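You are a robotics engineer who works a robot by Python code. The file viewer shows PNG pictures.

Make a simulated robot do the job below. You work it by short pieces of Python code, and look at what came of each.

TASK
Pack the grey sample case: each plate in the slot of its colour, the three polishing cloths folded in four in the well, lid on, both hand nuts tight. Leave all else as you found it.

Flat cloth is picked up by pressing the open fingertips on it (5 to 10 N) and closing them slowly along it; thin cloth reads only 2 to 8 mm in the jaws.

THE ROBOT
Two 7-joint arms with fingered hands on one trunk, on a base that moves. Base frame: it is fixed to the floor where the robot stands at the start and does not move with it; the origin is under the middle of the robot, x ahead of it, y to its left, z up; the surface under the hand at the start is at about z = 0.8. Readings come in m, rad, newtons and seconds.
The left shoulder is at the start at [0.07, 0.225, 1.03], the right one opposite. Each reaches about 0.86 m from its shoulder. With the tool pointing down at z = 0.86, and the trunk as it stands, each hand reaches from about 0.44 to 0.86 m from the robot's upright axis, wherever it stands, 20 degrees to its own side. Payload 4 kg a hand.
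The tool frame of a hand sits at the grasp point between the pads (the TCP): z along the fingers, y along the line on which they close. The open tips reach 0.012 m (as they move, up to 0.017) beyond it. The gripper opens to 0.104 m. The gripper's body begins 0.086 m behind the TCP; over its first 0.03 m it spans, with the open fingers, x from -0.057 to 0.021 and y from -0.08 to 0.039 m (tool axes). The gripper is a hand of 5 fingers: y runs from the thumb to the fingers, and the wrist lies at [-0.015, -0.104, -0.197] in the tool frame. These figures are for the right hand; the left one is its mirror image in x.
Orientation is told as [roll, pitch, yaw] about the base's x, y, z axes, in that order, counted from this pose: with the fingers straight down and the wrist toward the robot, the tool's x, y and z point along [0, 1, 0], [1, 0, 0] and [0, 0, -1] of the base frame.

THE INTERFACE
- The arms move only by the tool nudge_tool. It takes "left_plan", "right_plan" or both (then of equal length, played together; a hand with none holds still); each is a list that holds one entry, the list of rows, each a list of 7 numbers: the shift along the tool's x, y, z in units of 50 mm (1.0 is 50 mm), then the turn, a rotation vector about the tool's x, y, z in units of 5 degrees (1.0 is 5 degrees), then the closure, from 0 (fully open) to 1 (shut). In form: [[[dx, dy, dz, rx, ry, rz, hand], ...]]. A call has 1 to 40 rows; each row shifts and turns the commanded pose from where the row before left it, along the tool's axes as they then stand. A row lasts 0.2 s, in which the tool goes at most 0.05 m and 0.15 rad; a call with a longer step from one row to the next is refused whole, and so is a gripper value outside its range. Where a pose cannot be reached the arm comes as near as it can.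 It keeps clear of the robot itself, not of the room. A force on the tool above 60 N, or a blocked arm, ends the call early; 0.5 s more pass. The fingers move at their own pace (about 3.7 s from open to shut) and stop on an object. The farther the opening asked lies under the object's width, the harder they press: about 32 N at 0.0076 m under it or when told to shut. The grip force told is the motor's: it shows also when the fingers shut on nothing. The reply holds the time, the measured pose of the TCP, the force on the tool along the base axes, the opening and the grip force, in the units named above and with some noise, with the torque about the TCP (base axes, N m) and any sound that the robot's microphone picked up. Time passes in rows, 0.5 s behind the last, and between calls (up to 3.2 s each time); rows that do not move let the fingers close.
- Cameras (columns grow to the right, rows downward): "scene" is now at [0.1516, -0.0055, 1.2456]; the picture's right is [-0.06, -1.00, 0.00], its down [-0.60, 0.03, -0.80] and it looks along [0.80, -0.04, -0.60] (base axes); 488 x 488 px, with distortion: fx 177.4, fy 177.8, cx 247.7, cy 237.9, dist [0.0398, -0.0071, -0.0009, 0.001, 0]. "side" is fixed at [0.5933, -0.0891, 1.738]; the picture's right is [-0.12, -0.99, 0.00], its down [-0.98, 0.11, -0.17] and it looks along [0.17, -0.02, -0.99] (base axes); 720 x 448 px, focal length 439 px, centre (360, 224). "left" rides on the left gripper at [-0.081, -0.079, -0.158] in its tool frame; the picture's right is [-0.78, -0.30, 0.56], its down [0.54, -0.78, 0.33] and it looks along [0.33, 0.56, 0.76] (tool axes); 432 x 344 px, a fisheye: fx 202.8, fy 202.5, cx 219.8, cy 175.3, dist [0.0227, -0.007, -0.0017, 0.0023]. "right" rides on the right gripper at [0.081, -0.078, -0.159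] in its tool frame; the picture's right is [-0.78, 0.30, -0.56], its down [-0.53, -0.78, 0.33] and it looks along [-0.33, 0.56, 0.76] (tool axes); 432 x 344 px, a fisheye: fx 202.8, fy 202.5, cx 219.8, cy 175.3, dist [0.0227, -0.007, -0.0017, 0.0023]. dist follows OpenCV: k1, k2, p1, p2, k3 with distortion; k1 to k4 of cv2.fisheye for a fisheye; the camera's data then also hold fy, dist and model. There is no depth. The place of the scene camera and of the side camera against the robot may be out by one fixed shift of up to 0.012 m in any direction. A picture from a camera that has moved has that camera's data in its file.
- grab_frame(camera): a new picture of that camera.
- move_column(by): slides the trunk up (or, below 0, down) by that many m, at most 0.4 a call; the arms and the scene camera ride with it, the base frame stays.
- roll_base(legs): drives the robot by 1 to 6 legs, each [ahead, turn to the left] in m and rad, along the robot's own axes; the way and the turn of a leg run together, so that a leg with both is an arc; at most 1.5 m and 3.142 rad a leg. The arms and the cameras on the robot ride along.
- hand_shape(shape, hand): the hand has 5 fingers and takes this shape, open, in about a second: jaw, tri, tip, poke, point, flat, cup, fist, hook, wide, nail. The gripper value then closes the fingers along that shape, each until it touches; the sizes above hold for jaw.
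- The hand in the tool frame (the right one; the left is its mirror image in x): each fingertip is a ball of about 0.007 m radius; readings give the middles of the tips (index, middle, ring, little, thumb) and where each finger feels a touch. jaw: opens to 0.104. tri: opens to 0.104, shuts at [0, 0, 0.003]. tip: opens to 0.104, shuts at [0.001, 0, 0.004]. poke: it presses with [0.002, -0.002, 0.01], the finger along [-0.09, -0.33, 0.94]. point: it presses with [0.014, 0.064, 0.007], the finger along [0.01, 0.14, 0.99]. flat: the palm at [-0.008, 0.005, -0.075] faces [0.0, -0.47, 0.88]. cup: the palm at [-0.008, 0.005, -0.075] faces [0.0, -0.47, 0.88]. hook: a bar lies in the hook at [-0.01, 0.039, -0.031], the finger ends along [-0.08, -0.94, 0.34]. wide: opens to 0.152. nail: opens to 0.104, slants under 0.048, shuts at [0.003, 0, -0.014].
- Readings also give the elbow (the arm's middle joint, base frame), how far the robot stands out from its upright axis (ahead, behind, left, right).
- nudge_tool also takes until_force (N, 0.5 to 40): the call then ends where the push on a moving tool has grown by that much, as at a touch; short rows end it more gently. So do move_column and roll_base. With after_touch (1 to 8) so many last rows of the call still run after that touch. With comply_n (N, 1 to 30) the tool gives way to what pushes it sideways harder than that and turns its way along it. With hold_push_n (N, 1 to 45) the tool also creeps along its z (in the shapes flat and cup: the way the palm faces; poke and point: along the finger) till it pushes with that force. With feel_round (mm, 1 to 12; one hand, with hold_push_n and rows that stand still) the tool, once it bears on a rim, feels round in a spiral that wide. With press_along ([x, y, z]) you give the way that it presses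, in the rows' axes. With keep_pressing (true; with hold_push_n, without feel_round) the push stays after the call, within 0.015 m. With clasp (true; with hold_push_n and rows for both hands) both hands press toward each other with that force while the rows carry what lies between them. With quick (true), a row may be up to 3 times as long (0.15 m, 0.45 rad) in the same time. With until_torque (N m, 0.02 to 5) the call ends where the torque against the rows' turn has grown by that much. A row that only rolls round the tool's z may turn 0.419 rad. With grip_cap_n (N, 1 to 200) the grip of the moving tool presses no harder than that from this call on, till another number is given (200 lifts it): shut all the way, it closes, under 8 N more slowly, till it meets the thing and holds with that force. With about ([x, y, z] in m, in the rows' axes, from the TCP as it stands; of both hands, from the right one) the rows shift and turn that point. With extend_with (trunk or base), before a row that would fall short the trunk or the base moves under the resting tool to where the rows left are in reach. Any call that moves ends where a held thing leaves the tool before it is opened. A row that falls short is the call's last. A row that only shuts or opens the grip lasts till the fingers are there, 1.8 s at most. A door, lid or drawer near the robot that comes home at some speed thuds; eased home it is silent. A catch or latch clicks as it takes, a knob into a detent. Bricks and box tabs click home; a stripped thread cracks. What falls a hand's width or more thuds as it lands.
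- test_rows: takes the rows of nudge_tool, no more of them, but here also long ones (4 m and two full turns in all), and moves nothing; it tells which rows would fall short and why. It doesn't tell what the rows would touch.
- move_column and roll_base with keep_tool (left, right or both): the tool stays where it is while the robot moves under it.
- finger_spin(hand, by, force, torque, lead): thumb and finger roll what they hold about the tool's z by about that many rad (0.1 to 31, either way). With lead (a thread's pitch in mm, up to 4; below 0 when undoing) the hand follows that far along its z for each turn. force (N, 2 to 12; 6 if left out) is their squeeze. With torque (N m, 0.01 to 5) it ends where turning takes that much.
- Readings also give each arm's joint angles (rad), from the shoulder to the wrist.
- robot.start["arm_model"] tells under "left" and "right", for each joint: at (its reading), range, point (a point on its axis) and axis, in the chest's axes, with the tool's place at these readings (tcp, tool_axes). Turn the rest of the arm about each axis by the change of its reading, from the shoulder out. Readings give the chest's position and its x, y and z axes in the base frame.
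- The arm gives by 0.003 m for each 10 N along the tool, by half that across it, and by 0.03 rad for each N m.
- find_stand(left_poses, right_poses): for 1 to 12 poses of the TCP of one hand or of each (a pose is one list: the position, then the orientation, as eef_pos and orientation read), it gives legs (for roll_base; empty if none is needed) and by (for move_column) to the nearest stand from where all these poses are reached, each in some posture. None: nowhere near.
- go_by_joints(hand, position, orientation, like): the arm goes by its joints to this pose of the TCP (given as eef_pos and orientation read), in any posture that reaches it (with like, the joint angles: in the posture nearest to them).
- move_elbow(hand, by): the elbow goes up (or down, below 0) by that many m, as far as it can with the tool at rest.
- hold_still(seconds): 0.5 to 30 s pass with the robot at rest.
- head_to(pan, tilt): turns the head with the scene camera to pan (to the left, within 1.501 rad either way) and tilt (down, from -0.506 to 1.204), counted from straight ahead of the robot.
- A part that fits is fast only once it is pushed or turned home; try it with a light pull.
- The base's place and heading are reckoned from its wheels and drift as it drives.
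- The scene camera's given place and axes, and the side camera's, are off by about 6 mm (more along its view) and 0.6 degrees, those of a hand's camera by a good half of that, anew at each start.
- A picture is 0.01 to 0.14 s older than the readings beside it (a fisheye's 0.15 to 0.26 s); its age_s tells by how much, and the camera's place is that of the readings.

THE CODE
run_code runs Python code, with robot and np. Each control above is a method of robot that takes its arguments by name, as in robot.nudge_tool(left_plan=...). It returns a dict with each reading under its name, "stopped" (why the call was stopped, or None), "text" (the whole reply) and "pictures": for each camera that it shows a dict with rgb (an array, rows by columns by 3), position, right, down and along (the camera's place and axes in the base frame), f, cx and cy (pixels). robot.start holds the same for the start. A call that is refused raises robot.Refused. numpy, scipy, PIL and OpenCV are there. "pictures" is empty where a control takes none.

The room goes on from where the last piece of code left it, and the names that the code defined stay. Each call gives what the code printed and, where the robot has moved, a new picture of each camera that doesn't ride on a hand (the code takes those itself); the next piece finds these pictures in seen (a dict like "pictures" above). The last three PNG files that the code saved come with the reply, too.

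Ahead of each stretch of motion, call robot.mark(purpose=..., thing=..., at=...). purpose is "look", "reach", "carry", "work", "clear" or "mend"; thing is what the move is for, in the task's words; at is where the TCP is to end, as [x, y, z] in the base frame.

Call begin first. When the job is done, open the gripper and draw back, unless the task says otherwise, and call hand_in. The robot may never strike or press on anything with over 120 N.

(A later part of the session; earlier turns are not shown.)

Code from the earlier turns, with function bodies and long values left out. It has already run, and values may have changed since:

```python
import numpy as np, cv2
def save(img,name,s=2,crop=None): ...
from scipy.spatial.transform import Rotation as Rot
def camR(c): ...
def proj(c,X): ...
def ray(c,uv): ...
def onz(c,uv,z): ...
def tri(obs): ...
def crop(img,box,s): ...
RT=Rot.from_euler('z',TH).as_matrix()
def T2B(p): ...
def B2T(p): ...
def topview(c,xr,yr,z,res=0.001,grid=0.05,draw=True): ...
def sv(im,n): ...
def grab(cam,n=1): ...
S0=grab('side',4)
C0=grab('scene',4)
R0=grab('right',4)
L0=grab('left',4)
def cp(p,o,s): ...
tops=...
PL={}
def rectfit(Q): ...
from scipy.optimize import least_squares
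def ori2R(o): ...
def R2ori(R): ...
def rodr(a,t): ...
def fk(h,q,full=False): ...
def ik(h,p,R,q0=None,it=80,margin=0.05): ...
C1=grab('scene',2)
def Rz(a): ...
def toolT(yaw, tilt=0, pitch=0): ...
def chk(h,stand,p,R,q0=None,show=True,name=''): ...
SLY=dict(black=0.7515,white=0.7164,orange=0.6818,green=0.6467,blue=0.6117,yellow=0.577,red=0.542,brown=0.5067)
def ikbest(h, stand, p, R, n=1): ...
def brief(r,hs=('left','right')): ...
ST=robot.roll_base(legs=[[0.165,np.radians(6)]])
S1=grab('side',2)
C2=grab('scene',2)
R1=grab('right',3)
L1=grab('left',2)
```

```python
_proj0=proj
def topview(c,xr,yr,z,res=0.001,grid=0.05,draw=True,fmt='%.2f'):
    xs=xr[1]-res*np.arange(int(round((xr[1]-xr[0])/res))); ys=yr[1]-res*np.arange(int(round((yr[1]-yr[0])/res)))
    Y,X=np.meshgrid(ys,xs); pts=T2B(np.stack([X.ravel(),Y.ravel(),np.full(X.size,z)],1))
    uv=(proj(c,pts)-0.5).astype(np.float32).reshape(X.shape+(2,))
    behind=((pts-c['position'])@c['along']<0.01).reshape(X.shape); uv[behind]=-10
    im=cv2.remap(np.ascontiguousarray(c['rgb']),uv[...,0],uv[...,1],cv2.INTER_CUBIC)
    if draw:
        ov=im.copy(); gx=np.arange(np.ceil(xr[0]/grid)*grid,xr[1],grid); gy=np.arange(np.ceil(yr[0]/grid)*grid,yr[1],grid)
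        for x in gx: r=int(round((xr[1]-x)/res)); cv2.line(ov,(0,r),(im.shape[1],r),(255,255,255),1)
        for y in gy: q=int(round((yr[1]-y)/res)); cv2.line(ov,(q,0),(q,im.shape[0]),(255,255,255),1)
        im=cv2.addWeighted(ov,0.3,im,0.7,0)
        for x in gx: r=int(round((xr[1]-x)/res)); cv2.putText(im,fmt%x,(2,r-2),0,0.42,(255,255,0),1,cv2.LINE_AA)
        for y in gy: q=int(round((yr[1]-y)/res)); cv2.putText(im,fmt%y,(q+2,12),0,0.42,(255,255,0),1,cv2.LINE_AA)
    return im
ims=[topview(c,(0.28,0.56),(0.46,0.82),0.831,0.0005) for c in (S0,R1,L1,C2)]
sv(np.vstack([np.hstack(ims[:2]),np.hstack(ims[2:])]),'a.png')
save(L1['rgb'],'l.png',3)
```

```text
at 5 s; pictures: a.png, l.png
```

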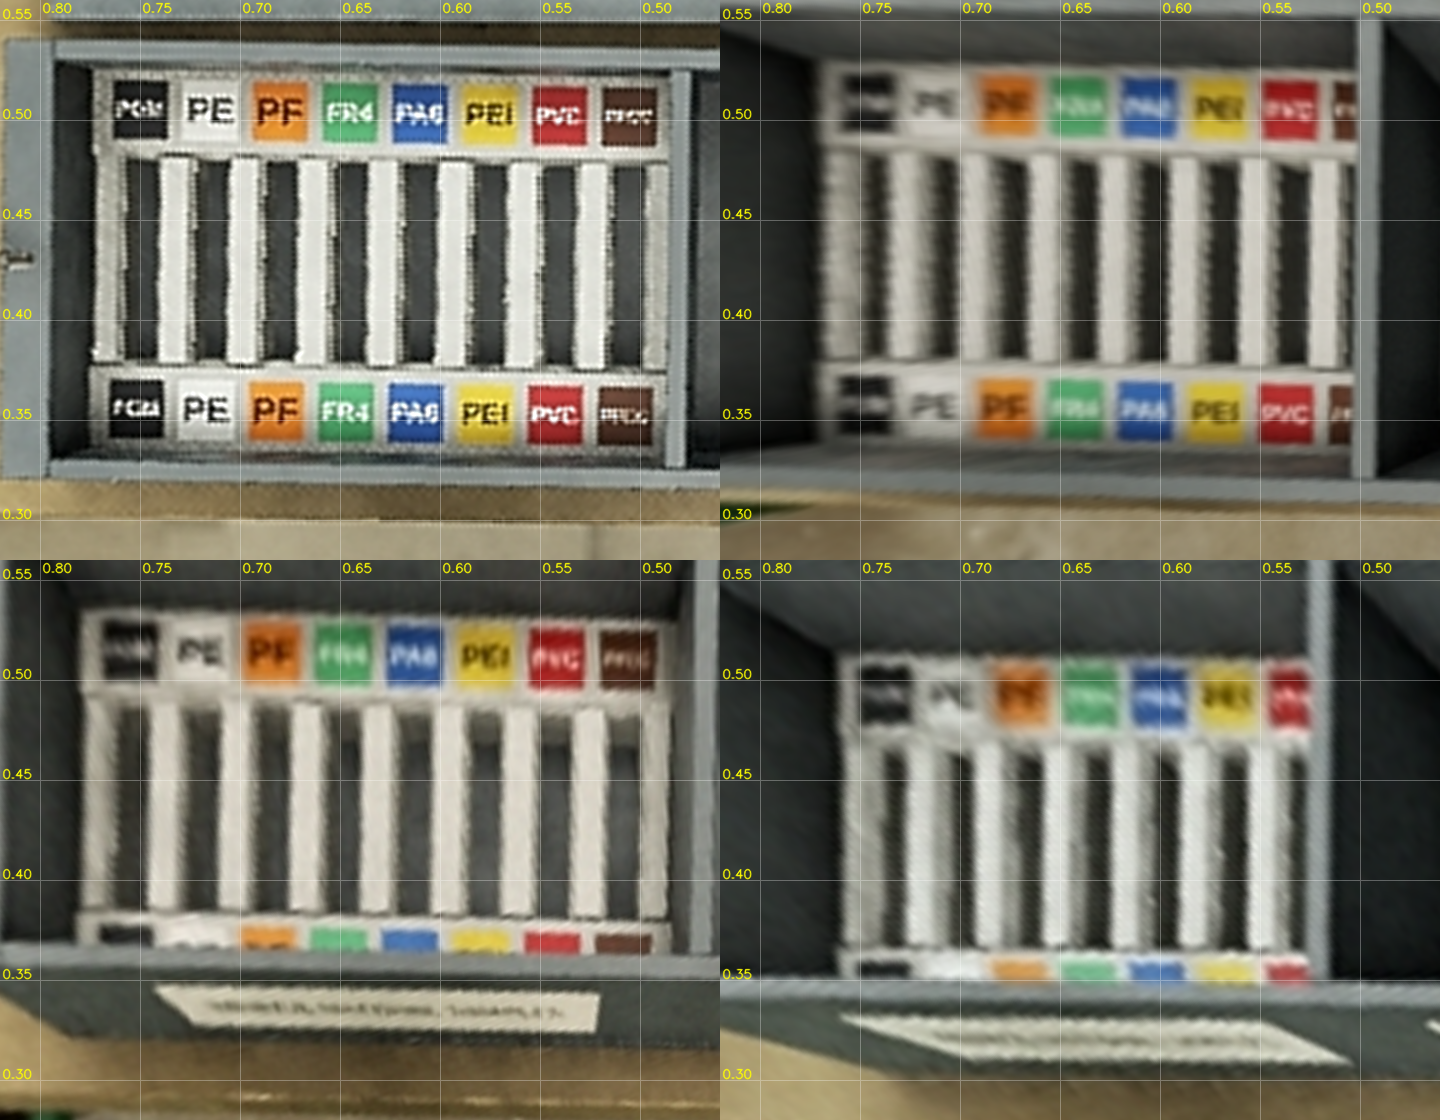

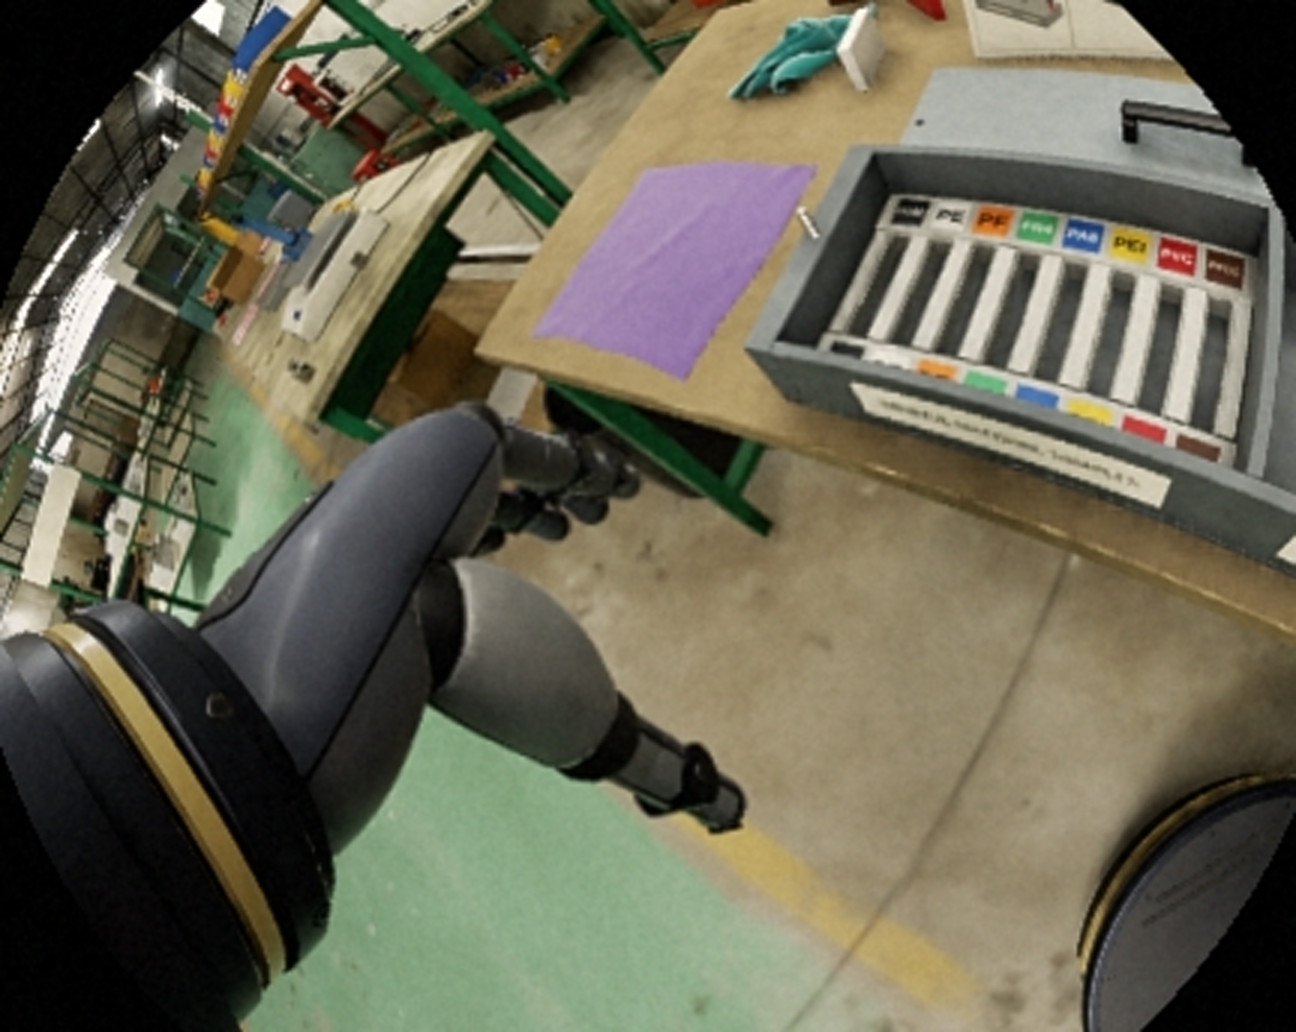

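```python
from scipy import ndimage as ndi
NAMES=['black','white','orange','green','blue','yellow','red','brown']
RACK=dict(x=0.4285,y=0.6292,a=-0.65,z=0.831)
def rack2T(u,v,z=0,rk=None):
    rk=rk or RACK; a=np.radians(rk['a']); u=np.asarray(u,float);v=np.asarray(v,float)
    return np.stack(np.broadcast_arrays(rk['x']+np.cos(a)*u-np.sin(a)*v,rk['y']+np.sin(a)*u+np.cos(a)*v,rk['z']+np.asarray(z,float)),-1)
def slotv(k): return (3.5-NAMES.index(k))*0.035
def hsvmask(im,k):
    h=cv2.cvtColor(im,cv2.COLOR_RGB2HSV).astype(int);H,Sa,V=h[...,0],h[...,1],h[...,2]
    rng={'orange':(8,19),'green':(55,90),'blue':(100,122),'yellow':(21,33),'red':(170,186)}[k]
    H2=np.where((H<7)&(k=='red'),H+180,H); return (H2>=rng[0])&(H2<=rng[1])&(Sa>60)&(V>50),Sa
def find_labels(c,off=(0,0),win=0.028,dbg=None):
    out={};res=0.0004
    for k in ['orange','green','blue','yellow','red']:
        for row,u in (('b',0.0748),('f',-0.0748)):
            p=rack2T(u,slotv(k))+[off[0],off[1],0]
            xr=(p[0]-win,p[0]+win);yr=(p[1]-win,p[1]+win)
            im=topview(c,xr,yr,p[2],res,draw=False)
            m,Sa=hsvmask(im,k)
            if m.sum()<1500: continue
            f=im.astype(np.float32); ch=f-f.mean(2,keepdims=True); col=np.median(ch[m],0); sc=ch@col/(col@col)
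            m2=(sc>0.5)&ndi.binary_dilation(m,iterations=3)
            m2=ndi.binary_opening(m2,iterations=1)
            lab,n=ndi.label(ndi.binary_closing(m2,iterations=5))
            if n==0: continue
            i=np.argmax(np.bincount(lab.ravel())[1:])+1; pts=np.argwhere(lab==i)[:,::-1].astype(np.int32)
            hull=cv2.convexHull(pts); M=cv2.moments(hull); 
            if M['m00']<1: continue
            cx,cy=M['m10']/M['m00'],M['m01']/M['m00']; (_,_),(w,hh),_=cv2.minAreaRect(hull)
            if not(0.0255<w*res<0.0305 and 0.0255<hh*res<0.0305 and M['m00']>0.85*w*hh): continue
            if pts.min()<2 or pts.max()>im.shape[0]-3: continue
            X=np.array([xr[1]-cy*res,yr[1]-cx*res,p[2]]); out[k+'_'+row]=proj(c,T2B(X))[0]
    return out
for n,c in dict(S0=S0,R0=R0,R1=R1,L0=L0,L1=L1,C0=C0,C1=C1,C2=C2).items():
    d=find_labels(c); print(n,{k:np.round(B2T(onz(c,v,0.831))[0,:2],4).tolist() for k,v in d.items()})
```

```text
S0 {'green_b': [0.5035, 0.6453], 'green_f': [0.3544, 0.6472], 'blue_b': [0.5029, 0.6102], 'blue_f': [0.354, 0.6122], 'red_f': [0.353, 0.5425]}
R0 {'blue_b': [0.5062, 0.607], 'blue_f': [0.3556, 0.6084]}
R1 {'blue_f': [0.355, 0.6074]}
L0 {}
L1 {}
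C0 {}
C1 {'green_b': [0.4927, 0.6348], 'blue_b': [0.4917, 0.6011]}
C2 {'blue_b': [0.492, 0.6012]}
at 5 s; pictures: none, as the robot has not moved
```

```python
RIM=0.869
def rack_visible(c,uv_list,rk=None):
    rk=rk or RACK; cpos=B2T(c['position']); a=np.radians(rk['a'])
    for u,v in uv_list:
        p=rack2T(u,v,0,rk); t=(RIM-p[2])/(cpos[2]-p[2]); q=p+(cpos-p)*t
        dx,dy=q[0]-rk['x'],q[1]-rk['y']; uu=np.cos(a)*dx+np.sin(a)*dy; vv=-np.sin(a)*dx+np.cos(a)*dy
        if abs(uu)>0.097 or vv<-0.141 or vv>0.16: return False
    return True
def find_labels(c,off=(0,0),win=0.032,thr=0.8,skip=()):
    out={};res=0.0004
    for k in ['orange','green','blue','yellow','red']:
        for row,u in (('b',0.0748),('f',-0.0748)):
            if k+'_'+row in skip: continue
            if not rack_visible(c,[(u+a,slotv(k)+b) for a in(-.015,.015) for b in (-.015,.015)]): continue
            p=rack2T(u,slotv(k))+[off[0],off[1],0]
            xr=(p[0]-win,p[0]+win);yr=(p[1]-win,p[1]+win)
            im=topview(c,xr,yr,p[2],res,draw=False)
            m,Sa=hsvmask(im,k)
            if m.sum()<1500: continue
            f=im.astype(np.float32); ch=f-f.mean(2,keepdims=True); col=np.median(ch[m],0)
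            sc=ch@col/(col@col); perp=np.linalg.norm(ch-sc[...,None]*col,axis=2)/np.linalg.norm(col)
            sc=np.clip(sc-1.5*np.maximum(perp-0.2,0),0,1).astype(np.float32)
            n=86; t=np.zeros((n,n),np.float32); t[8:78,8:78]=1; t=cv2.GaussianBlur(t,(0,0),2)
            w=np.ones((n,n),np.float32); w[28:58,18:68]=0
            rr=cv2.matchTemplate(sc,t,cv2.TM_SQDIFF,mask=w)/w.sum(); i,j=np.unravel_index(np.argmin(rr),rr.shape)
            if rr[i,j]>0.06 or min(i,j)<1 or max(i,j)>rr.shape[0]-2: continue
            di=0.5*(rr[i-1,j]-rr[i+1,j])/(rr[i-1,j]-2*rr[i,j]+rr[i+1,j]); dj=0.5*(rr[i,j-1]-rr[i,j+1])/(rr[i,j-1]-2*rr[i,j]+rr[i,j+1])
            X=np.array([xr[1]-(i+di+42.5)*res,yr[1]-(j+dj+42.5)*res,p[2]]); out[k+'_'+row]=proj(c,T2B(X))[0]
    return out
IM=dict(S0=S0,R0=R0,R1=R1,L0=L0,L1=L1,C0=C0,C1=C1,C2=C2)
OBS={}
for n,c in IM.items():
    d=find_labels(c,off=(-0.01,-0.008) if n in('C1','C2') else (0,0)); OBS[n]=d; print(n,{k:np.round(B2T(onz(c,v,0.831))[0,:2],4).tolist() for k,v in d.items()})
LM0=dict(holeL=(0.66,0.797,0.801),holeR=(0.657,0.277,0.801),lidBL=(0.764,0.809,0.801),lidBR=(0.763,0.266,0.801),studL=(0.431,0.807,0.895),studR=(0.424,0.265,0.895),
 cFL=(0.324,0.802,0.868),cBL=(0.536,0.80,0.868),cFR=(0.316,0.265,0.868),cBR=(0.53,0.26,0.868),pinkBL=(0.582,0.245,0.797),pinkBR=(0.578,-0.025,0.797),pinkFL=(0.31,0.248,0.797),purFL=(0.34,1.182,0.797),purFR=(0.323,0.91,0.797),purBL=(0.611,1.16,0.797),purBR=(0.594,0.89,0.797),nut1=(0.778,0.093,0.817),cardBR=(0.835,0.348,0.797),cardBL=(0.789,0.765,0.797))
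def sheet(ims,lms,hw=9,s=6):
    rows=[];org={}
    for n in ims:
        c=IM[n];row=[]
        for k in lms:
            uv=proj(c,T2B(LM0[k]))[0]; x0,y0=int(round(uv[0]))-hw,int(round(uv[1]))-hw; org[n,k]=(x0,y0)
            H,W=c['rgb'].shape[:2]
            if x0<0 or y0<0 or x0+2*hw>W or y0+2*hw>H: t=np.zeros((2*hw*s,2*hw*s,3),np.uint8)
            else: t=crop(c['rgb'],(x0,y0,x0+2*hw,y0+2*hw),s)
            t=t.copy(); t[0]=255;t[:,0]=255; cv2.putText(t,n+' '+k,(2,10),0,0.35,(255,255,0),1); row.append(t)
        rows.append(np.hstack(row))
    return np.vstack(rows),org
L_A=list(LM0)[:10];L_B=list(LM0)[10:]
im,orgA=sheet(list(IM),L_A,10,7); sv(im,'a.png'); im,orgB=sheet(list(IM),L_B,10,7); sv(im,'b.png')
```

```text
S0 {'orange_f': [0.3548, 0.682], 'green_b': [0.5034, 0.6453], 'green_f': [0.3546, 0.6472], 'blue_b': [0.5028, 0.6101], 'blue_f': [0.354, 0.6122], 'yellow_f': [0.3535, 0.5776], 'red_b': [0.5018, 0.5406], 'red_f': [0.3531, 0.5427]}
R0 {'green_b': [0.5067, 0.6412], 'green_f': [0.3564, 0.6429], 'blue_b': [0.5062, 0.6069], 'blue_f': [0.3556, 0.6084], 'red_f': [0.3544, 0.5381]}
R1 {'green_b': [0.5064, 0.6407], 'green_f': [0.3561, 0.6425], 'blue_b': [0.5059, 0.6057], 'blue_f': [0.3551, 0.6075], 'red_f': [0.3539, 0.5371]}
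L0 {'blue_b': [0.5127, 0.6145]}
L1 {'blue_b': [0.5118, 0.6128]}
C0 {}
C1 {}
C2 {'blue_b': [0.4909, 0.6012]}
at 5 s; pictures: a.png, b.png
```

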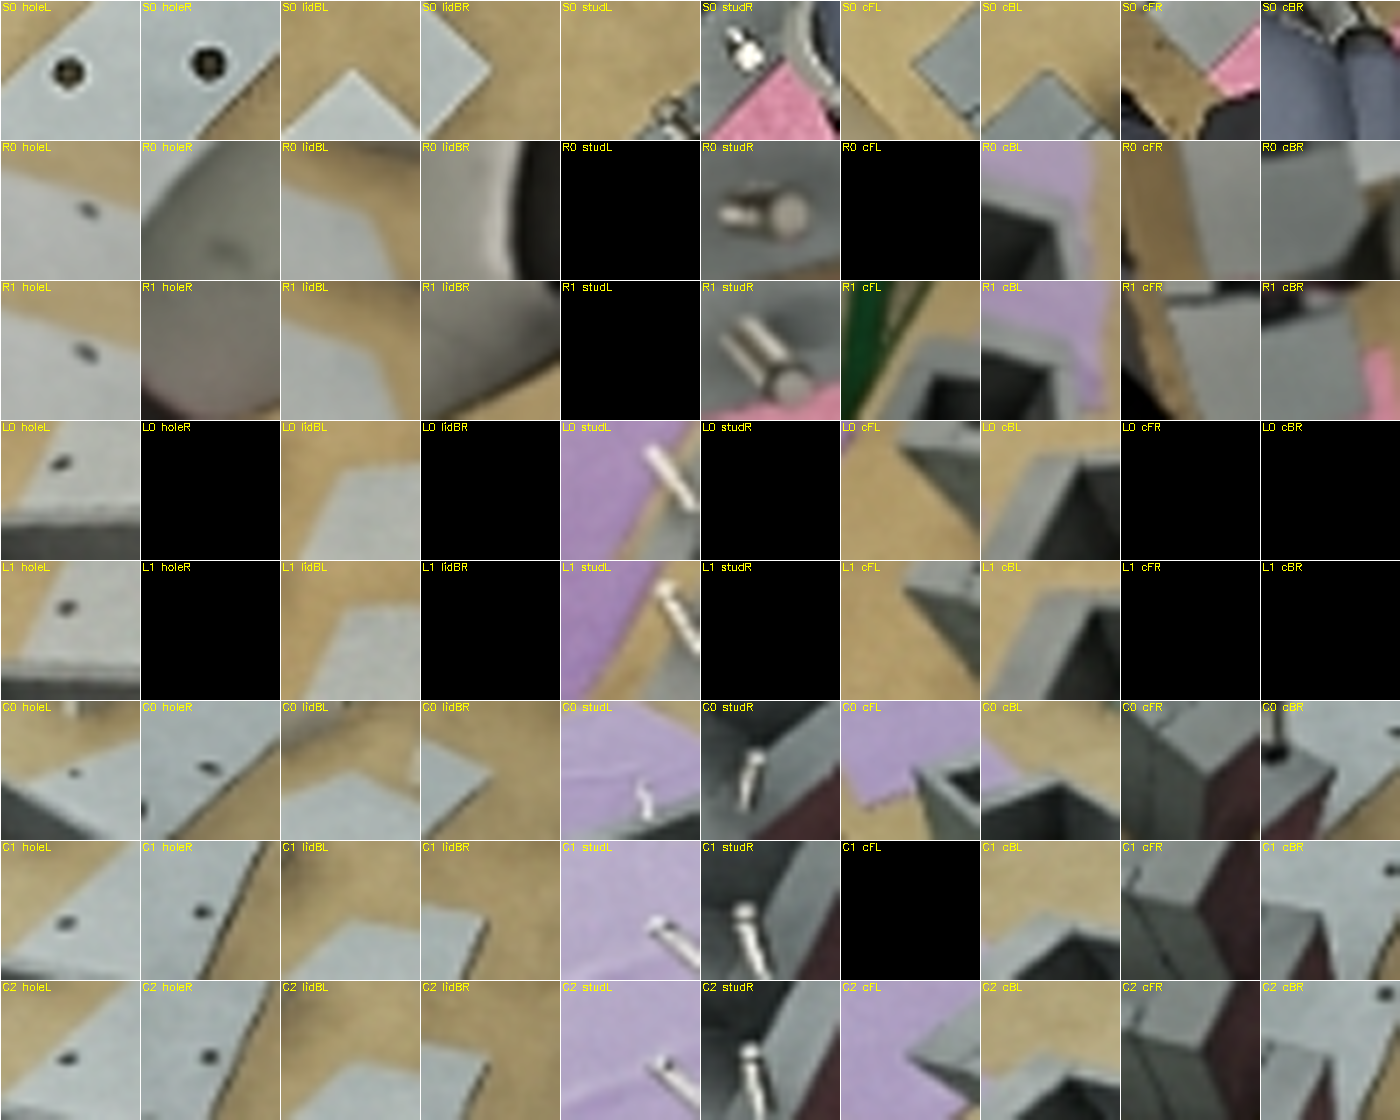

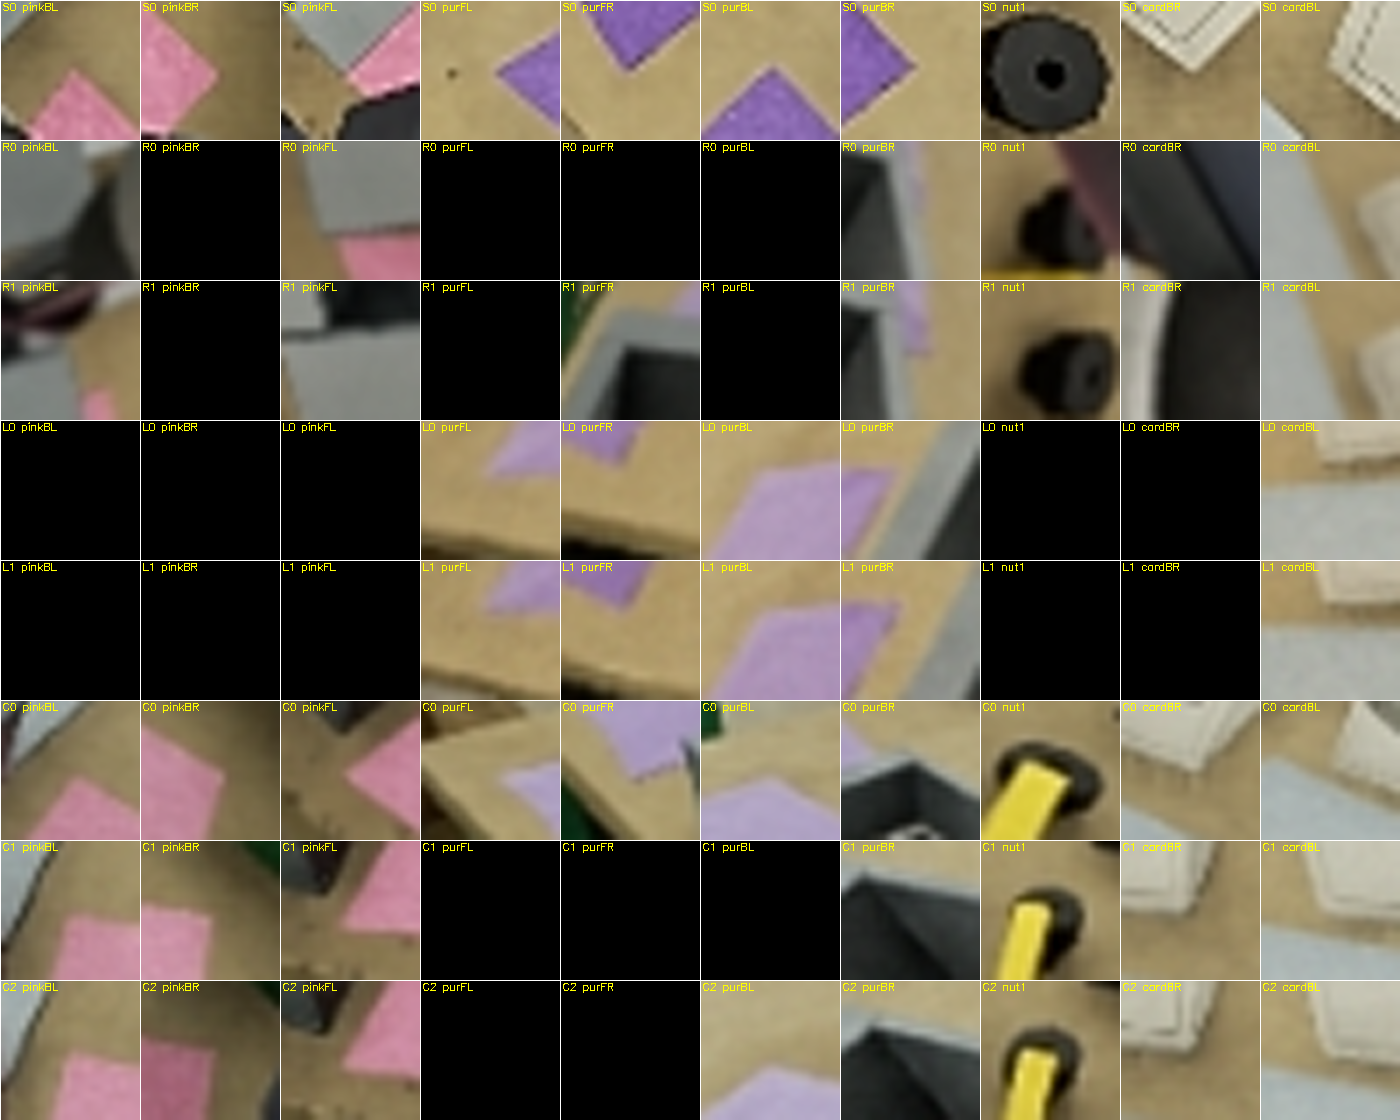

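```python
def addobs(org,ims,lms,pts,hw=10,s=7):
    T=2*hw*s
    for (x,y) in pts:
        n=ims[int(y//T)];k=lms[int(x//T)]; OBS.setdefault(n,{})[k]=np.array(org[n,k])+np.array([x%T,y%T])/s
addobs(orgA,list(IM),L_A,[(68,73),(209,63),(352,68),(491,69),(668,110),(750,56),(913,63),(1047,69),(1210,76),(88,210),(368,213),(789,216),(1203,277),(86,353),(372,350),(792,384),(919,336),(1073,339),(61,464),(340,468),(655,451),(897,446),(1030,456),(67,607),(343,607),(665,588),(903,589),(1037,594),(75,773),(209,768),(352,771),(493,772),(642,783),(757,757),(914,766),(1207,775),(1337,768),(67,922),(203,912),(350,919),(488,914),(655,923),(745,911),(1050,913),(1198,905),(1320,912),(67,1058),(210,1057),(350,1062),(489,1060),(660,1063),(750,1052),(906,1056),(1052,1055),(1201,1048),(1329,1057)])
addobs(orgB,list(IM),L_B,[(74,69),(218,76),(497,73),(628,72),(773,67),(915,66),(1050,73),(1192,73),(110,390),(932,354),(1093,377),(484,476),(625,466),(757,473),(897,468),(485,612),(630,609),(762,614),(901,602),(78,776),(224,775),(344,773),(498,776),(636,780),(772,777),(1197,771),(68,914),(212,916),(342,931),(1188,913),(68,1052),(215,1050),(342,1069),(770,1066),(1194,1052)])
STAND={n:0 for n in IM}; STAND.update(R1=1,L1=1,C2=1)
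CAL={'R':np.zeros(6),'L':np.zeros(6),'C':np.zeros(6),'S':np.zeros(6)}; CSH=np.zeros(3)
SOFF={0:np.zeros(3),1:np.zeros(3)}  # reckoned frame of that stand -> world
def corr(c,d,so=np.zeros(3),sh=None):
    R=camR(c); p=c['position']+R@d[:3]; R=R@Rot.from_rotvec(d[3:]).as_matrix()
    if sh is not None: p=p+sh
    Q=Rot.from_euler('z',so[2]).as_matrix(); p=Q@p+[so[0],so[1],0]; R=Q@R
    o=dict(c);o.update(position=p,right=R[:,0],down=R[:,1],along=R[:,2]);return o
LM={k:np.array(v,float) for k,v in LM0.items()}
RK=dict(RACK,p=0.035,h=0.0748)
def labpos(k,rk):
    col,row=k.split('_'); return rack2T(rk['h']*(1 if row=='b' else -1),(3.5-NAMES.index(col))*rk['p'],0,rk)
GROUPS=[['pinkBL','pinkBR','pinkFL','purFL','purFR','purBL','purBR'],['cFL','cBL','cFR','cBR'],['holeL','holeR','lidBL','lidBR'],['studL','studR']]
def BA(ref,verbose=True):
    global CSH
    lms=[k for k in LM if sum(k in OBS[n] for n in OBS)>=2]; sts=[s for s in SOFF if s!=ref]; rkk=['x','y','a','z','p','h']
    SOFF[ref]=np.zeros(3)
    x0=np.r_[np.concatenate([CAL[k] for k in 'RLCS']),CSH,np.concatenate([SOFF[s] for s in sts]),[RK[k] for k in rkk],np.concatenate([LM[k] for k in lms])]
    def unpack(x):
        cal={k:x[6*i:6*i+6] for i,k in enumerate('RLCS')}; sh=x[24:27]; so={s:x[27+3*i:30+3*i] for i,s in enumerate(sts)}; so[ref]=np.zeros(3)
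        j=27+3*len(sts); rk=dict(zip(rkk,x[j:j+6])); lm={k:x[j+6+3*i:j+9+3*i] for i,k in enumerate(lms)}; return cal,sh,so,rk,lm
    def f(x,det=False):
        cal,sh,so,rk,lm=unpack(x);res=[];D={}
        for n,ob in OBS.items():
            ks=[k for k in ob if k in lm or '_' in k]
            if not ks: continue
            c=corr(IM[n],cal[n[0]],np.zeros(3) if n[0]=='S' else so[STAND[n]],sh if n[0]=='C' else None)
            X=np.array([labpos(k,rk) if '_' in k else lm[k] for k in ks]); e=proj(c,T2B(X))-np.array([ob[k] for k in ks]); D[n]=dict(zip(ks,e))
            res.append((e/0.4).ravel())
        if det: return D
        for k in 'RL': res.append(cal[k]/np.array([.002,.002,.003,.005,.005,.005]))
        res.append(cal['C']/np.array([.004,.004,.006,.008,.008,.008])); res.append(cal['S']/np.array([.012,.012,.014,.015,.015,.015])); res.append(sh/0.007)
        for s in sts: res.append(so[s]/np.array([.02,.02,.03]))
        for g in GROUPS:
            z=np.array([lm[k][2] for k in g if k in lm]); res.append((z-z.mean())/0.0005)
        res.append([(rk['p']-0.035)/0.0001])
        return np.concatenate(res)
    s=least_squares(f,x0,loss='soft_l1',f_scale=2.0,x_scale=0.01)
    cal,sh,so,rk,lm=unpack(s.x); CAL.update(cal);CSH=sh;SOFF.update(so);RK.update(rk);LM.update(lm)
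    cov=np.sqrt(np.diag(np.linalg.inv(s.jac.T@s.jac)))
    if verbose:
        for i,k in enumerate('RLCS'): print(k,CAL[k],'+-',cov[6*i:6*i+6])
        print('sh',CSH,'soff',SOFF); print({k:round(float(v),4) for k,v in RK.items()},'+-',cov[27+3*len(sts):33+3*len(sts)])
        for k in lms: print(k,LM[k],end='; ')
        D=f(s.x,True); print(); print({n:round(float(np.sqrt(np.mean(np.array(list(d.values()))**2))),2) for n,d in D.items()}); print([(n,k,np.round(e,1).tolist()) for n,d in D.items() for k,e in d.items() if np.hypot(*e)>1.2])
BA(1)
```

```text
R [ 0.0007 -0.0019  0.0031  0.0067 -0.0062  0.0048] +- [0.0017 0.0018 0.0023 0.0025 0.0026 0.0024]
L [ 0.0007  0.0021 -0.0012 -0.0006  0.0027  0.0063] +- [0.0017 0.0018 0.0022 0.0026 0.0027 0.003 ]
C [ 0.0004 -0.0047 -0.0006 -0.0006 -0.001   0.0061] +- [0.0026 0.0025 0.0026 0.0022 0.0019 0.0022]
S [-0.001  -0.0003 -0.0055 -0.0008  0.0045  0.0017] +- [0.0038 0.0044 0.0034 0.0047 0.0039 0.0026]
sh [-0.0003 -0.0019  0.0069] soff {0: array([-0.0006, -0.0006,  0.0006]), 1: array([0., 0., 0.])}
{'x': 0.4303, 'y': 0.6261, 'a': -0.8809, 'z': 0.8348, 'p': 0.035, 'h': 0.0744} +- [0.0021 0.0021 0.2168 0.0028 0.0001 0.0004]
holeL [0.6599 0.7899 0.8115]; holeR [0.6576 0.2751 0.8114]; lidBL [0.7643 0.8022 0.8115]; lidBR [0.7618 0.2624 0.8114]; studL [0.4324 0.7837 0.9091]; studR [0.424  0.2689 0.9089]; cFL [0.3289 0.7969 0.8816]; cBL [0.5377 0.7945 0.8811]; cFR [0.3196 0.2596 0.8815]; cBR [0.5285 0.2568 0.8815]; pinkBL [0.582  0.2415 0.8079]; pinkBR [ 0.5779 -0.0286  0.8077]; pinkFL [0.3072 0.248  0.8077]; purFL [0.3435 1.17   0.8077]; purFR [0.3261 0.9021 0.8076]; purBL [0.6132 1.1508 0.8078]; purBR [0.5964 0.8831 0.8077]; nut1 [0.7764 0.0907 0.8293]; cardBR [0.833  0.3428 0.8096]; 
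{'S0': 0.16, 'R0': 0.23, 'R1': 0.2, 'L0': 0.23, 'L1': 0.2, 'C0': 0.17, 'C1': 0.29, 'C2': 0.34}
[('C2', 'cBL', [-1.5, -0.1])]
at 5 s; pictures: none, as the robot has not moved
```

```python
CUR=1
KEY={'right':'R','left':'L','scene':'C','side':'S'}
def cc(n): return corr(IM[n],CAL[n[0]],np.zeros(3) if n[0]=='S' else SOFF[STAND[n]],CSH if n[0]=='C' else None)
def snap(cam,name,n=2):
    assert name[0]==KEY[cam]; IM[name]=grab(cam,n); STAND[name]=CUR; return cc(name)
DIM=np.array([0.1,0.014,0.06])
BE=[(0,1),(2,3),(4,5),(6,7),(0,2),(1,3),(4,6),(5,7),(0,4),(1,5),(2,6),(3,7)]
SG=np.array([[a,b,c] for a in(-1,1) for b in(-1,1) for c in(-1,1)],float)
def box_pts(c,p,R,dim,step=0.003):
    cl=R.T@(B2T(c['position'])-p); out=[]
    for i,j in BE:
        ax=np.where(SG[i]==SG[j])[0]; vis=[SG[i][a]*cl[a]>dim[a]/2 for a in ax]
        if not any(vis): continue
        L=np.linalg.norm((SG[j]-SG[i])*dim/2); n=max(int(L/step),3)
        for t in np.linspace(0.12,0.88,n) if L<0.03 else np.linspace(0.04,0.96,n): out.append((SG[i]+(SG[j]-SG[i])*t,(SG[j]-SG[i])/2,all(vis)))
    return np.array([o[0] for o in out]),np.array([o[1] for o in out]),np.array([o[2] for o in out])
def edge_search(c,X,Dv,rad,minG=5,excl=None):
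    uv=proj(c,T2B(X)); d=proj(c,T2B(X+0.001*Dv))-uv; d/=np.linalg.norm(d,axis=1)[:,None]+1e-12; nrm=np.stack([-d[:,1],d[:,0]],1)
    ts=np.arange(-rad-1,rad+1.01,0.25); f=c['rgb'].astype(np.float32); prof=0
    for a in(-0.8,0,0.8):
        g=(uv[:,None,:]+nrm[:,None,:]*ts[None,:,None]+a*d[:,None,:]-0.5).astype(np.float32); prof=prof+cv2.remap(f,g[...,0],g[...,1],cv2.INTER_CUBIC)/3
    G=np.linalg.norm(ndi.gaussian_filter1d(prof,1.6,axis=1,order=1),axis=2)*4
    Gw=G*np.exp(-0.5*(ts/(rad*0.9))**2); pk=(G[:,1:-1]>=G[:,:-2])&(G[:,1:-1]>=G[:,2:]); Gw=Gw[:,1:-1]*pk; i=Gw.argmax(1)+1; ar=np.arange(len(i))
    den=G[ar,i-1]-2*G[ar,i]+G[ar,i+1]; dd=0.5*(G[ar,i-1]-G[ar,i+1])/np.where(np.abs(den)>1e-6,den,-1)
    t=ts[i]+0.25*np.clip(dd,-1,1); H,W=f.shape[:2]
    ok=(G[ar,i]>minG)&(np.abs(t)<rad)&(Gw.max(1)>0)&(uv[:,0]>3)&(uv[:,1]>3)&(uv[:,0]<W-3)&(uv[:,1]<H-3)
    if excl is not None: ok&=~excl[np.clip(uv[:,1].astype(int),0,H-1),np.clip(uv[:,0].astype(int),0,W-1)]
    return uv+nrm*t[:,None],nrm,ok
def fit_box(cams,posefn,x0,prior,rads=(4,3,2,1.5,1.5),excl=None,filt=None,sil_only=False):
    x=np.array(x0,float); x0=x.copy()
    for rad in rads:
        p,R,dim=posefn(x); data=[]
        for ci,c in enumerate(cams):
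            s,dv,inner=box_pts(c,p,R,dim); X=p+(s*dim/2)@R.T
            q,nr,ok=edge_search(c,X,dv@R.T,rad,excl=None if excl is None else excl[ci])
            if filt is not None: ok&=filt(s,X,c)
            if sil_only or rad>2.5: ok&=~inner
            data.append((c,s[ok],q[ok],nr[ok]))
        def f(x):
            p,R,dim=posefn(x); return np.r_[np.concatenate([((proj(c,T2B(p+(s*dim/2)@R.T))-q)*nr).sum(1) for c,s,q,nr in data if len(s)])/0.4,(x-x0)/prior]
        sol=least_squares(f,x,loss='cauchy',x_scale=prior); x=sol.x
    e=sol.fun[:-len(x)]*0.4
    return x,dict(n=len(e),inl=round(float((np.abs(e)<0.6).mean()),2),sd=np.sqrt(np.diag(np.linalg.inv(sol.jac.T@sol.jac))))
def draw_box(c,p,R,dim,s=5,pad=18,im=None,box=None):
    sp,dv,_=box_pts(c,p,R,dim,0.004); uv=proj(c,T2B(p+(sp*dim/2)@R.T)); H,W=c['rgb'].shape[:2]
    if box is None: box=(max(int(uv[:,0].min())-pad,0),max(int(uv[:,1].min())-pad,0),min(int(uv[:,0].max())+pad,W),min(int(uv[:,1].max())+pad,H))
    if im is None: im=crop(c['rgb'],box,s).copy()
    for u in uv: cv2.circle(im,tuple(np.round((u-box[:2])*s-0.5).astype(int).tolist()),1,(255,0,255),-1)
    return im,box
def tile(ims,cols=3):
    h=max(i.shape[0] for i in ims);w=max(i.shape[1] for i in ims); rows=(len(ims)+cols-1)//cols; o=np.zeros((rows*h,cols*w,3),np.uint8)
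    for k,i in enumerate(ims): o[k//cols*h:k//cols*h+i.shape[0],k%cols*w:k%cols*w+i.shape[1]]=i
    return o
ZT=0.8068
ims=[];PP={}
for k,v in tops.items():
    c0,a0,_=rectfit(B2T(onz(cc('S0'),cp(v,(510,150),5),ZT+0.06)))
    cams=[cc('S0'),cc('C1')]+([cc('C0')] if k!='black' else [])
    fn=lambda x:(np.array([x[0],x[1],ZT+x[5]/2]),Rz(x[2]),x[3:6])
    x,info=fit_box(cams,fn,[c0[0],c0[1],a0,0.1,0.014,0.06],np.array([.005,.005,3,.003,.002,.003]),rads=(2,1.5,1.5,1.2)); print(k,x,info['n'],info['inl']); PP[k]=x[:3]
    ims+= [draw_box(c,*fn(x),s=5,pad=8)[0] for c in cams[:2]]
sv(tile(ims,4),'a.png')
```

```text
orange [ 0.9118  0.2649 12.8149  0.0989  0.014   0.059 ] 494 0.88
blue [  0.7943   0.187  -18.6764   0.0981   0.014    0.0582] 493 0.98
black [ 0.8785  0.0317 79.1039  0.0987  0.015   0.0569] 320 0.95
yellow [0.6676 0.0948 0.6105 0.0992 0.0149 0.0576] 501 0.85
green [ 0.6485 -0.027  43.8978  0.0991  0.0144  0.058 ] 483 0.97
at 5 s; pictures: a.png
```

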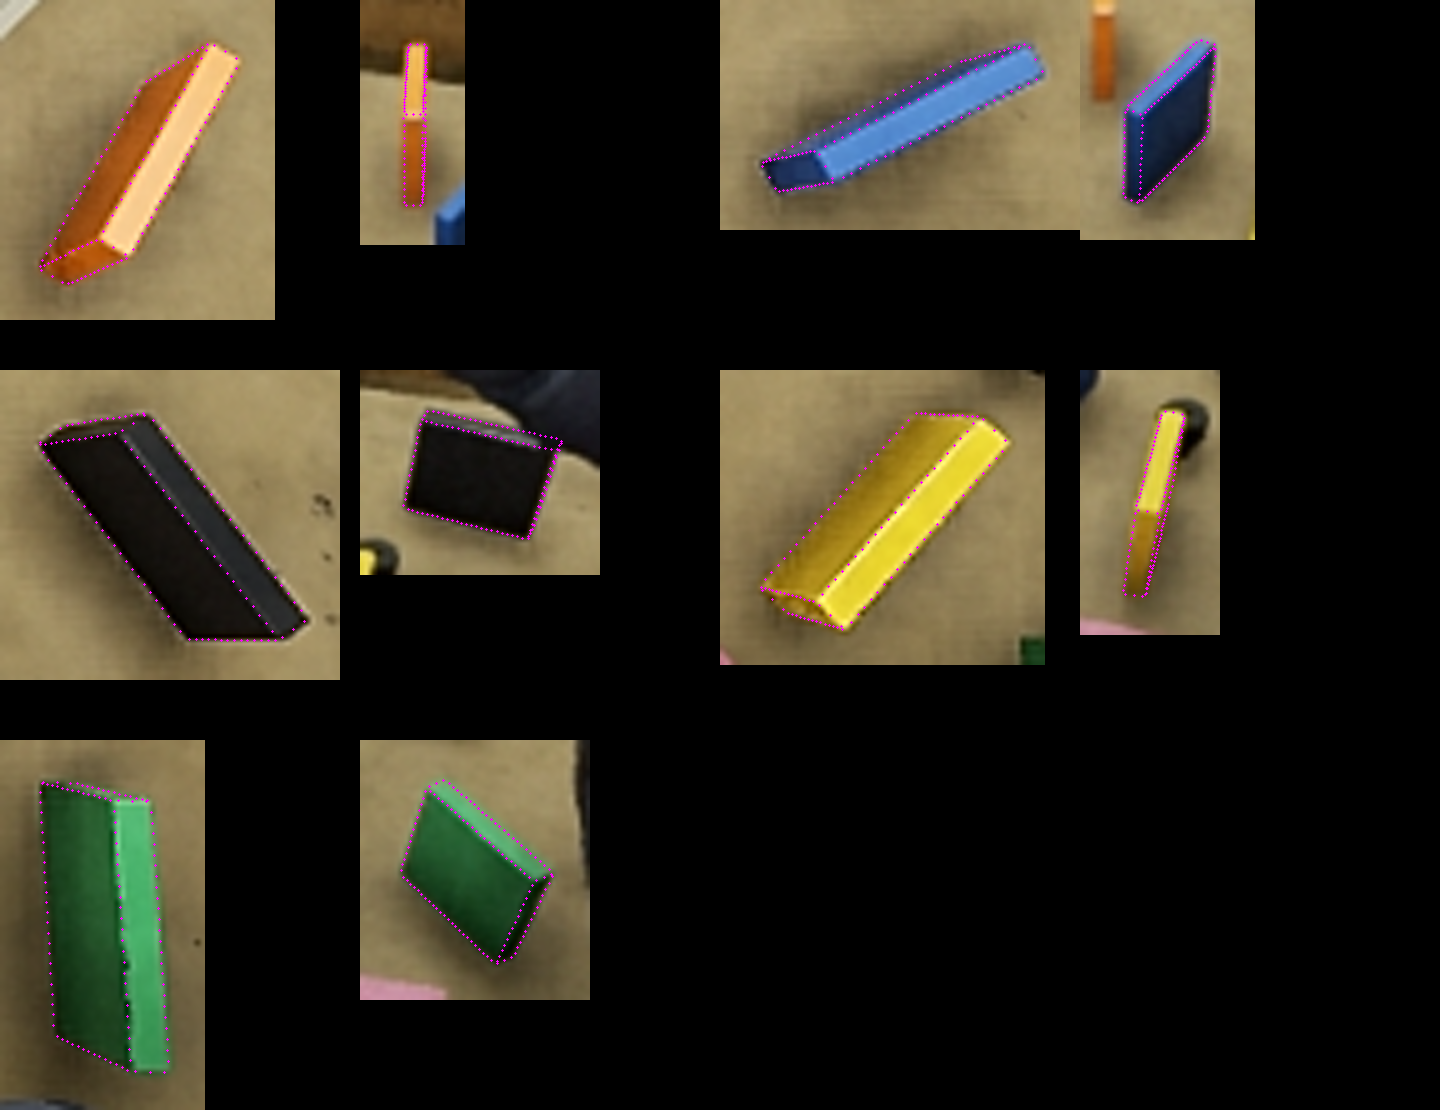

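```python
from scipy.spatial.transform import Slerp
GRIP={'left':0.0,'right':0.0}
def pose(h,r=None):
    r=r or ST; return B2T(r[h+'_eef_pos']),RT.T@ori2R(r[h+'_orientation'])
def gc(w): return float(np.clip(1-w/0.104,0,1))
def dense(p0,R0,g0,wps,rad=0.04):
    # wps: (p,R,g); corners rounded. returns dense p, R, g
    Ps=[np.array(p0)];Rs=[R0];Gs=[g0]
    for w in wps:
        Ps.append(Ps[-1] if w[0] is None else np.array(w[0],float)); Rs.append(Rs[-1] if len(w)<2 or w[1] is None else w[1]); Gs.append(Gs[-1] if len(w)<3 or w[2] is None else w[2])
    n=len(Ps); L=[max(np.linalg.norm(Ps[i+1]-Ps[i]),1e-4) for i in range(n-1)]
    ts=np.linspace(0,n-1,200*(n-1)+1); Pd=np.stack([np.interp(ts,range(n),[p[k] for p in Ps]) for k in range(3)],1)
    for i in range(1,n-1):
        a=min(rad/L[i-1],0.5);b=min(rad/L[i],0.5); m=(ts>=i-a)&(ts<=i+b); s=np.where(ts[m]<i,0.5*(ts[m]-(i-a))/a,0.5+0.5*(ts[m]-i)/b)[:,None]
        A=Ps[i]+(Ps[i-1]-Ps[i])*a;B=Ps[i]+(Ps[i+1]-Ps[i])*b; Pd[m]=(1-s)**2*A+2*s*(1-s)*Ps[i]+s*s*B
    return Pd,Slerp(range(n),Rot.from_matrix(np.array(Rs)))(ts),np.interp(ts,range(n),Gs)
def plan(paths,v=0.04,w=0.13,rad=0.04,hold=0,ease=True,start=None):
    D={h:dense(*(start[h] if start else pose(h)),GRIP[h],wp,rad) for h,wp in paths.items()}
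    cost=0
    for Pd,Rd,Gd in D.values():
        cost=np.maximum(cost,np.maximum(np.maximum(np.linalg.norm(np.diff(Pd,axis=0),axis=1)/v,(Rd[:-1].inv()*Rd[1:]).magnitude()/w),np.abs(np.diff(Gd))/0.12))
    s=np.r_[0,np.cumsum(cost+1e-9)]; tot=s[-1]
    n=max(1,int(np.ceil(tot+(1.6 if ease and tot>1 else 0)))); wt=np.ones(n)
    if ease and n>=3: wt[0]=0.45;wt[-1]=0.35
    if ease and n>=6: wt[1]=0.85;wt[-2]=0.75
    sk=np.cumsum(wt)/wt.sum()*tot; idx=np.clip(np.searchsorted(s,sk-1e-9),0,len(s)-1); idx[-1]=len(s)-1
    out={}
    for h,(Pd,Rd,Gd) in D.items():
        p,R=Pd[0],Rd[0].as_matrix();rows=[]
        for i in idx:
            Rn=Rd[int(i)].as_matrix(); rows.append([*(R.T@(Pd[i]-p)/0.05),*(Rot.from_matrix(R.T@Rn).as_rotvec()/np.radians(5)),float(Gd[i])]); p,R=Pd[i],Rn
        rows+= [[0,0,0,0,0,0,float(Gd[-1])]]*hold
        out[h]=[[float(a) for a in r] for r in rows]
    return out
def test(paths,**k):
    rows=plan(paths,**k); r=robot.test_rows(**{h+'_plan':[v] for h,v in rows.items()}); t=[l for l in r['text'].split('\n') if 'fingertips at' not in l]; print(len(next(iter(rows.values()))),'rows;',' | '.join(t)); return 'short' not in r['text'] or 'would fall short' not in r['text']
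def run(rows,show=True,**kw):
    global ST
    ST=robot.nudge_tool(**{h+'_plan':[v] for h,v in rows.items()},**kw)
    for h,v in rows.items(): GRIP[h]=v[-1][6]
    if show: brief(ST,tuple(rows))
    return ST
def move(paths,v=0.04,w=0.13,rad=0.04,hold=0,ease=True,show=True,check=True,**kw):
    rows=plan(paths,v,w,rad,hold,ease)
    if check:
        t=robot.test_rows(**{h+'_plan':[v_] for h,v_ in rows.items()})['text']
        if 'would fall short' in t: raise RuntimeError(t)
    return run(rows,show,**kw)
def mark(p,t,at): robot.mark(purpose=p,thing=t,at=[float(a) for a in T2B(at)])
def shape(h,s):
    global ST
    ST=robot.hand_shape(shape=s,hand=h); GRIP[h]=0.0; print(h,s,ST[h+'_fingertips'],ST[h+'_opening'])
ZTOP=ZT+0.0585
g=PP['green']; pg=np.array([g[0],g[1],ZTOP+0.04]); Rg=toolT(g[2]+90)
path={'right':[(pg+[-0.01,0.04,0.04],toolT(g[2]+80),gc(0.05)),(pg,Rg,gc(0.045))]}
if test(path):
    mark('reach','green plate',pg-[0,0,0.048]); shape('right','tri'); move(path)
    c=snap('right','R2'); print(ST['right_fingertips']); save(c['rgb'],'r.png',3)
```

```text
13 rows; every row is in reach
right tri [[0.0081, 0.0576, 0.0027], [-0.0085, 0.0591, 0.0045], [-0.026, -0.007, -0.0504], [-0.0377, -0.0088, -0.0569], [0.0, -0.0599, 0.0015]] 0.1021
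t 9.2 stopped: None base [0.0613, 0.005, 0.037] chest z 1.0298
right T [ 0.6486 -0.0272  0.9047] oriT [  0.   -0.1 134. ] F_T [-1.5  2.   0.3] M [ 0.07 -0.19 -0.02] open 0.0442 grip 0.2 q [ 1.3   1.84 -1.16  1.56  2.3  -1.73 -1.55] elb [ 0.48 -0.27  1.06]
  > right joints allow a turn about the tool's z of: [4.887, -0.524]
  > stops so far: 1
[[0.0079, 0.0289, 0.0043], [-0.0087, 0.0294, 0.0039], [-0.0249, -0.0078, -0.0561], [-0.0359, -0.0076, -0.0615], [0.0005, -0.0298, 0.0028]]
at 9 s; pictures: scene, side, r.png
```

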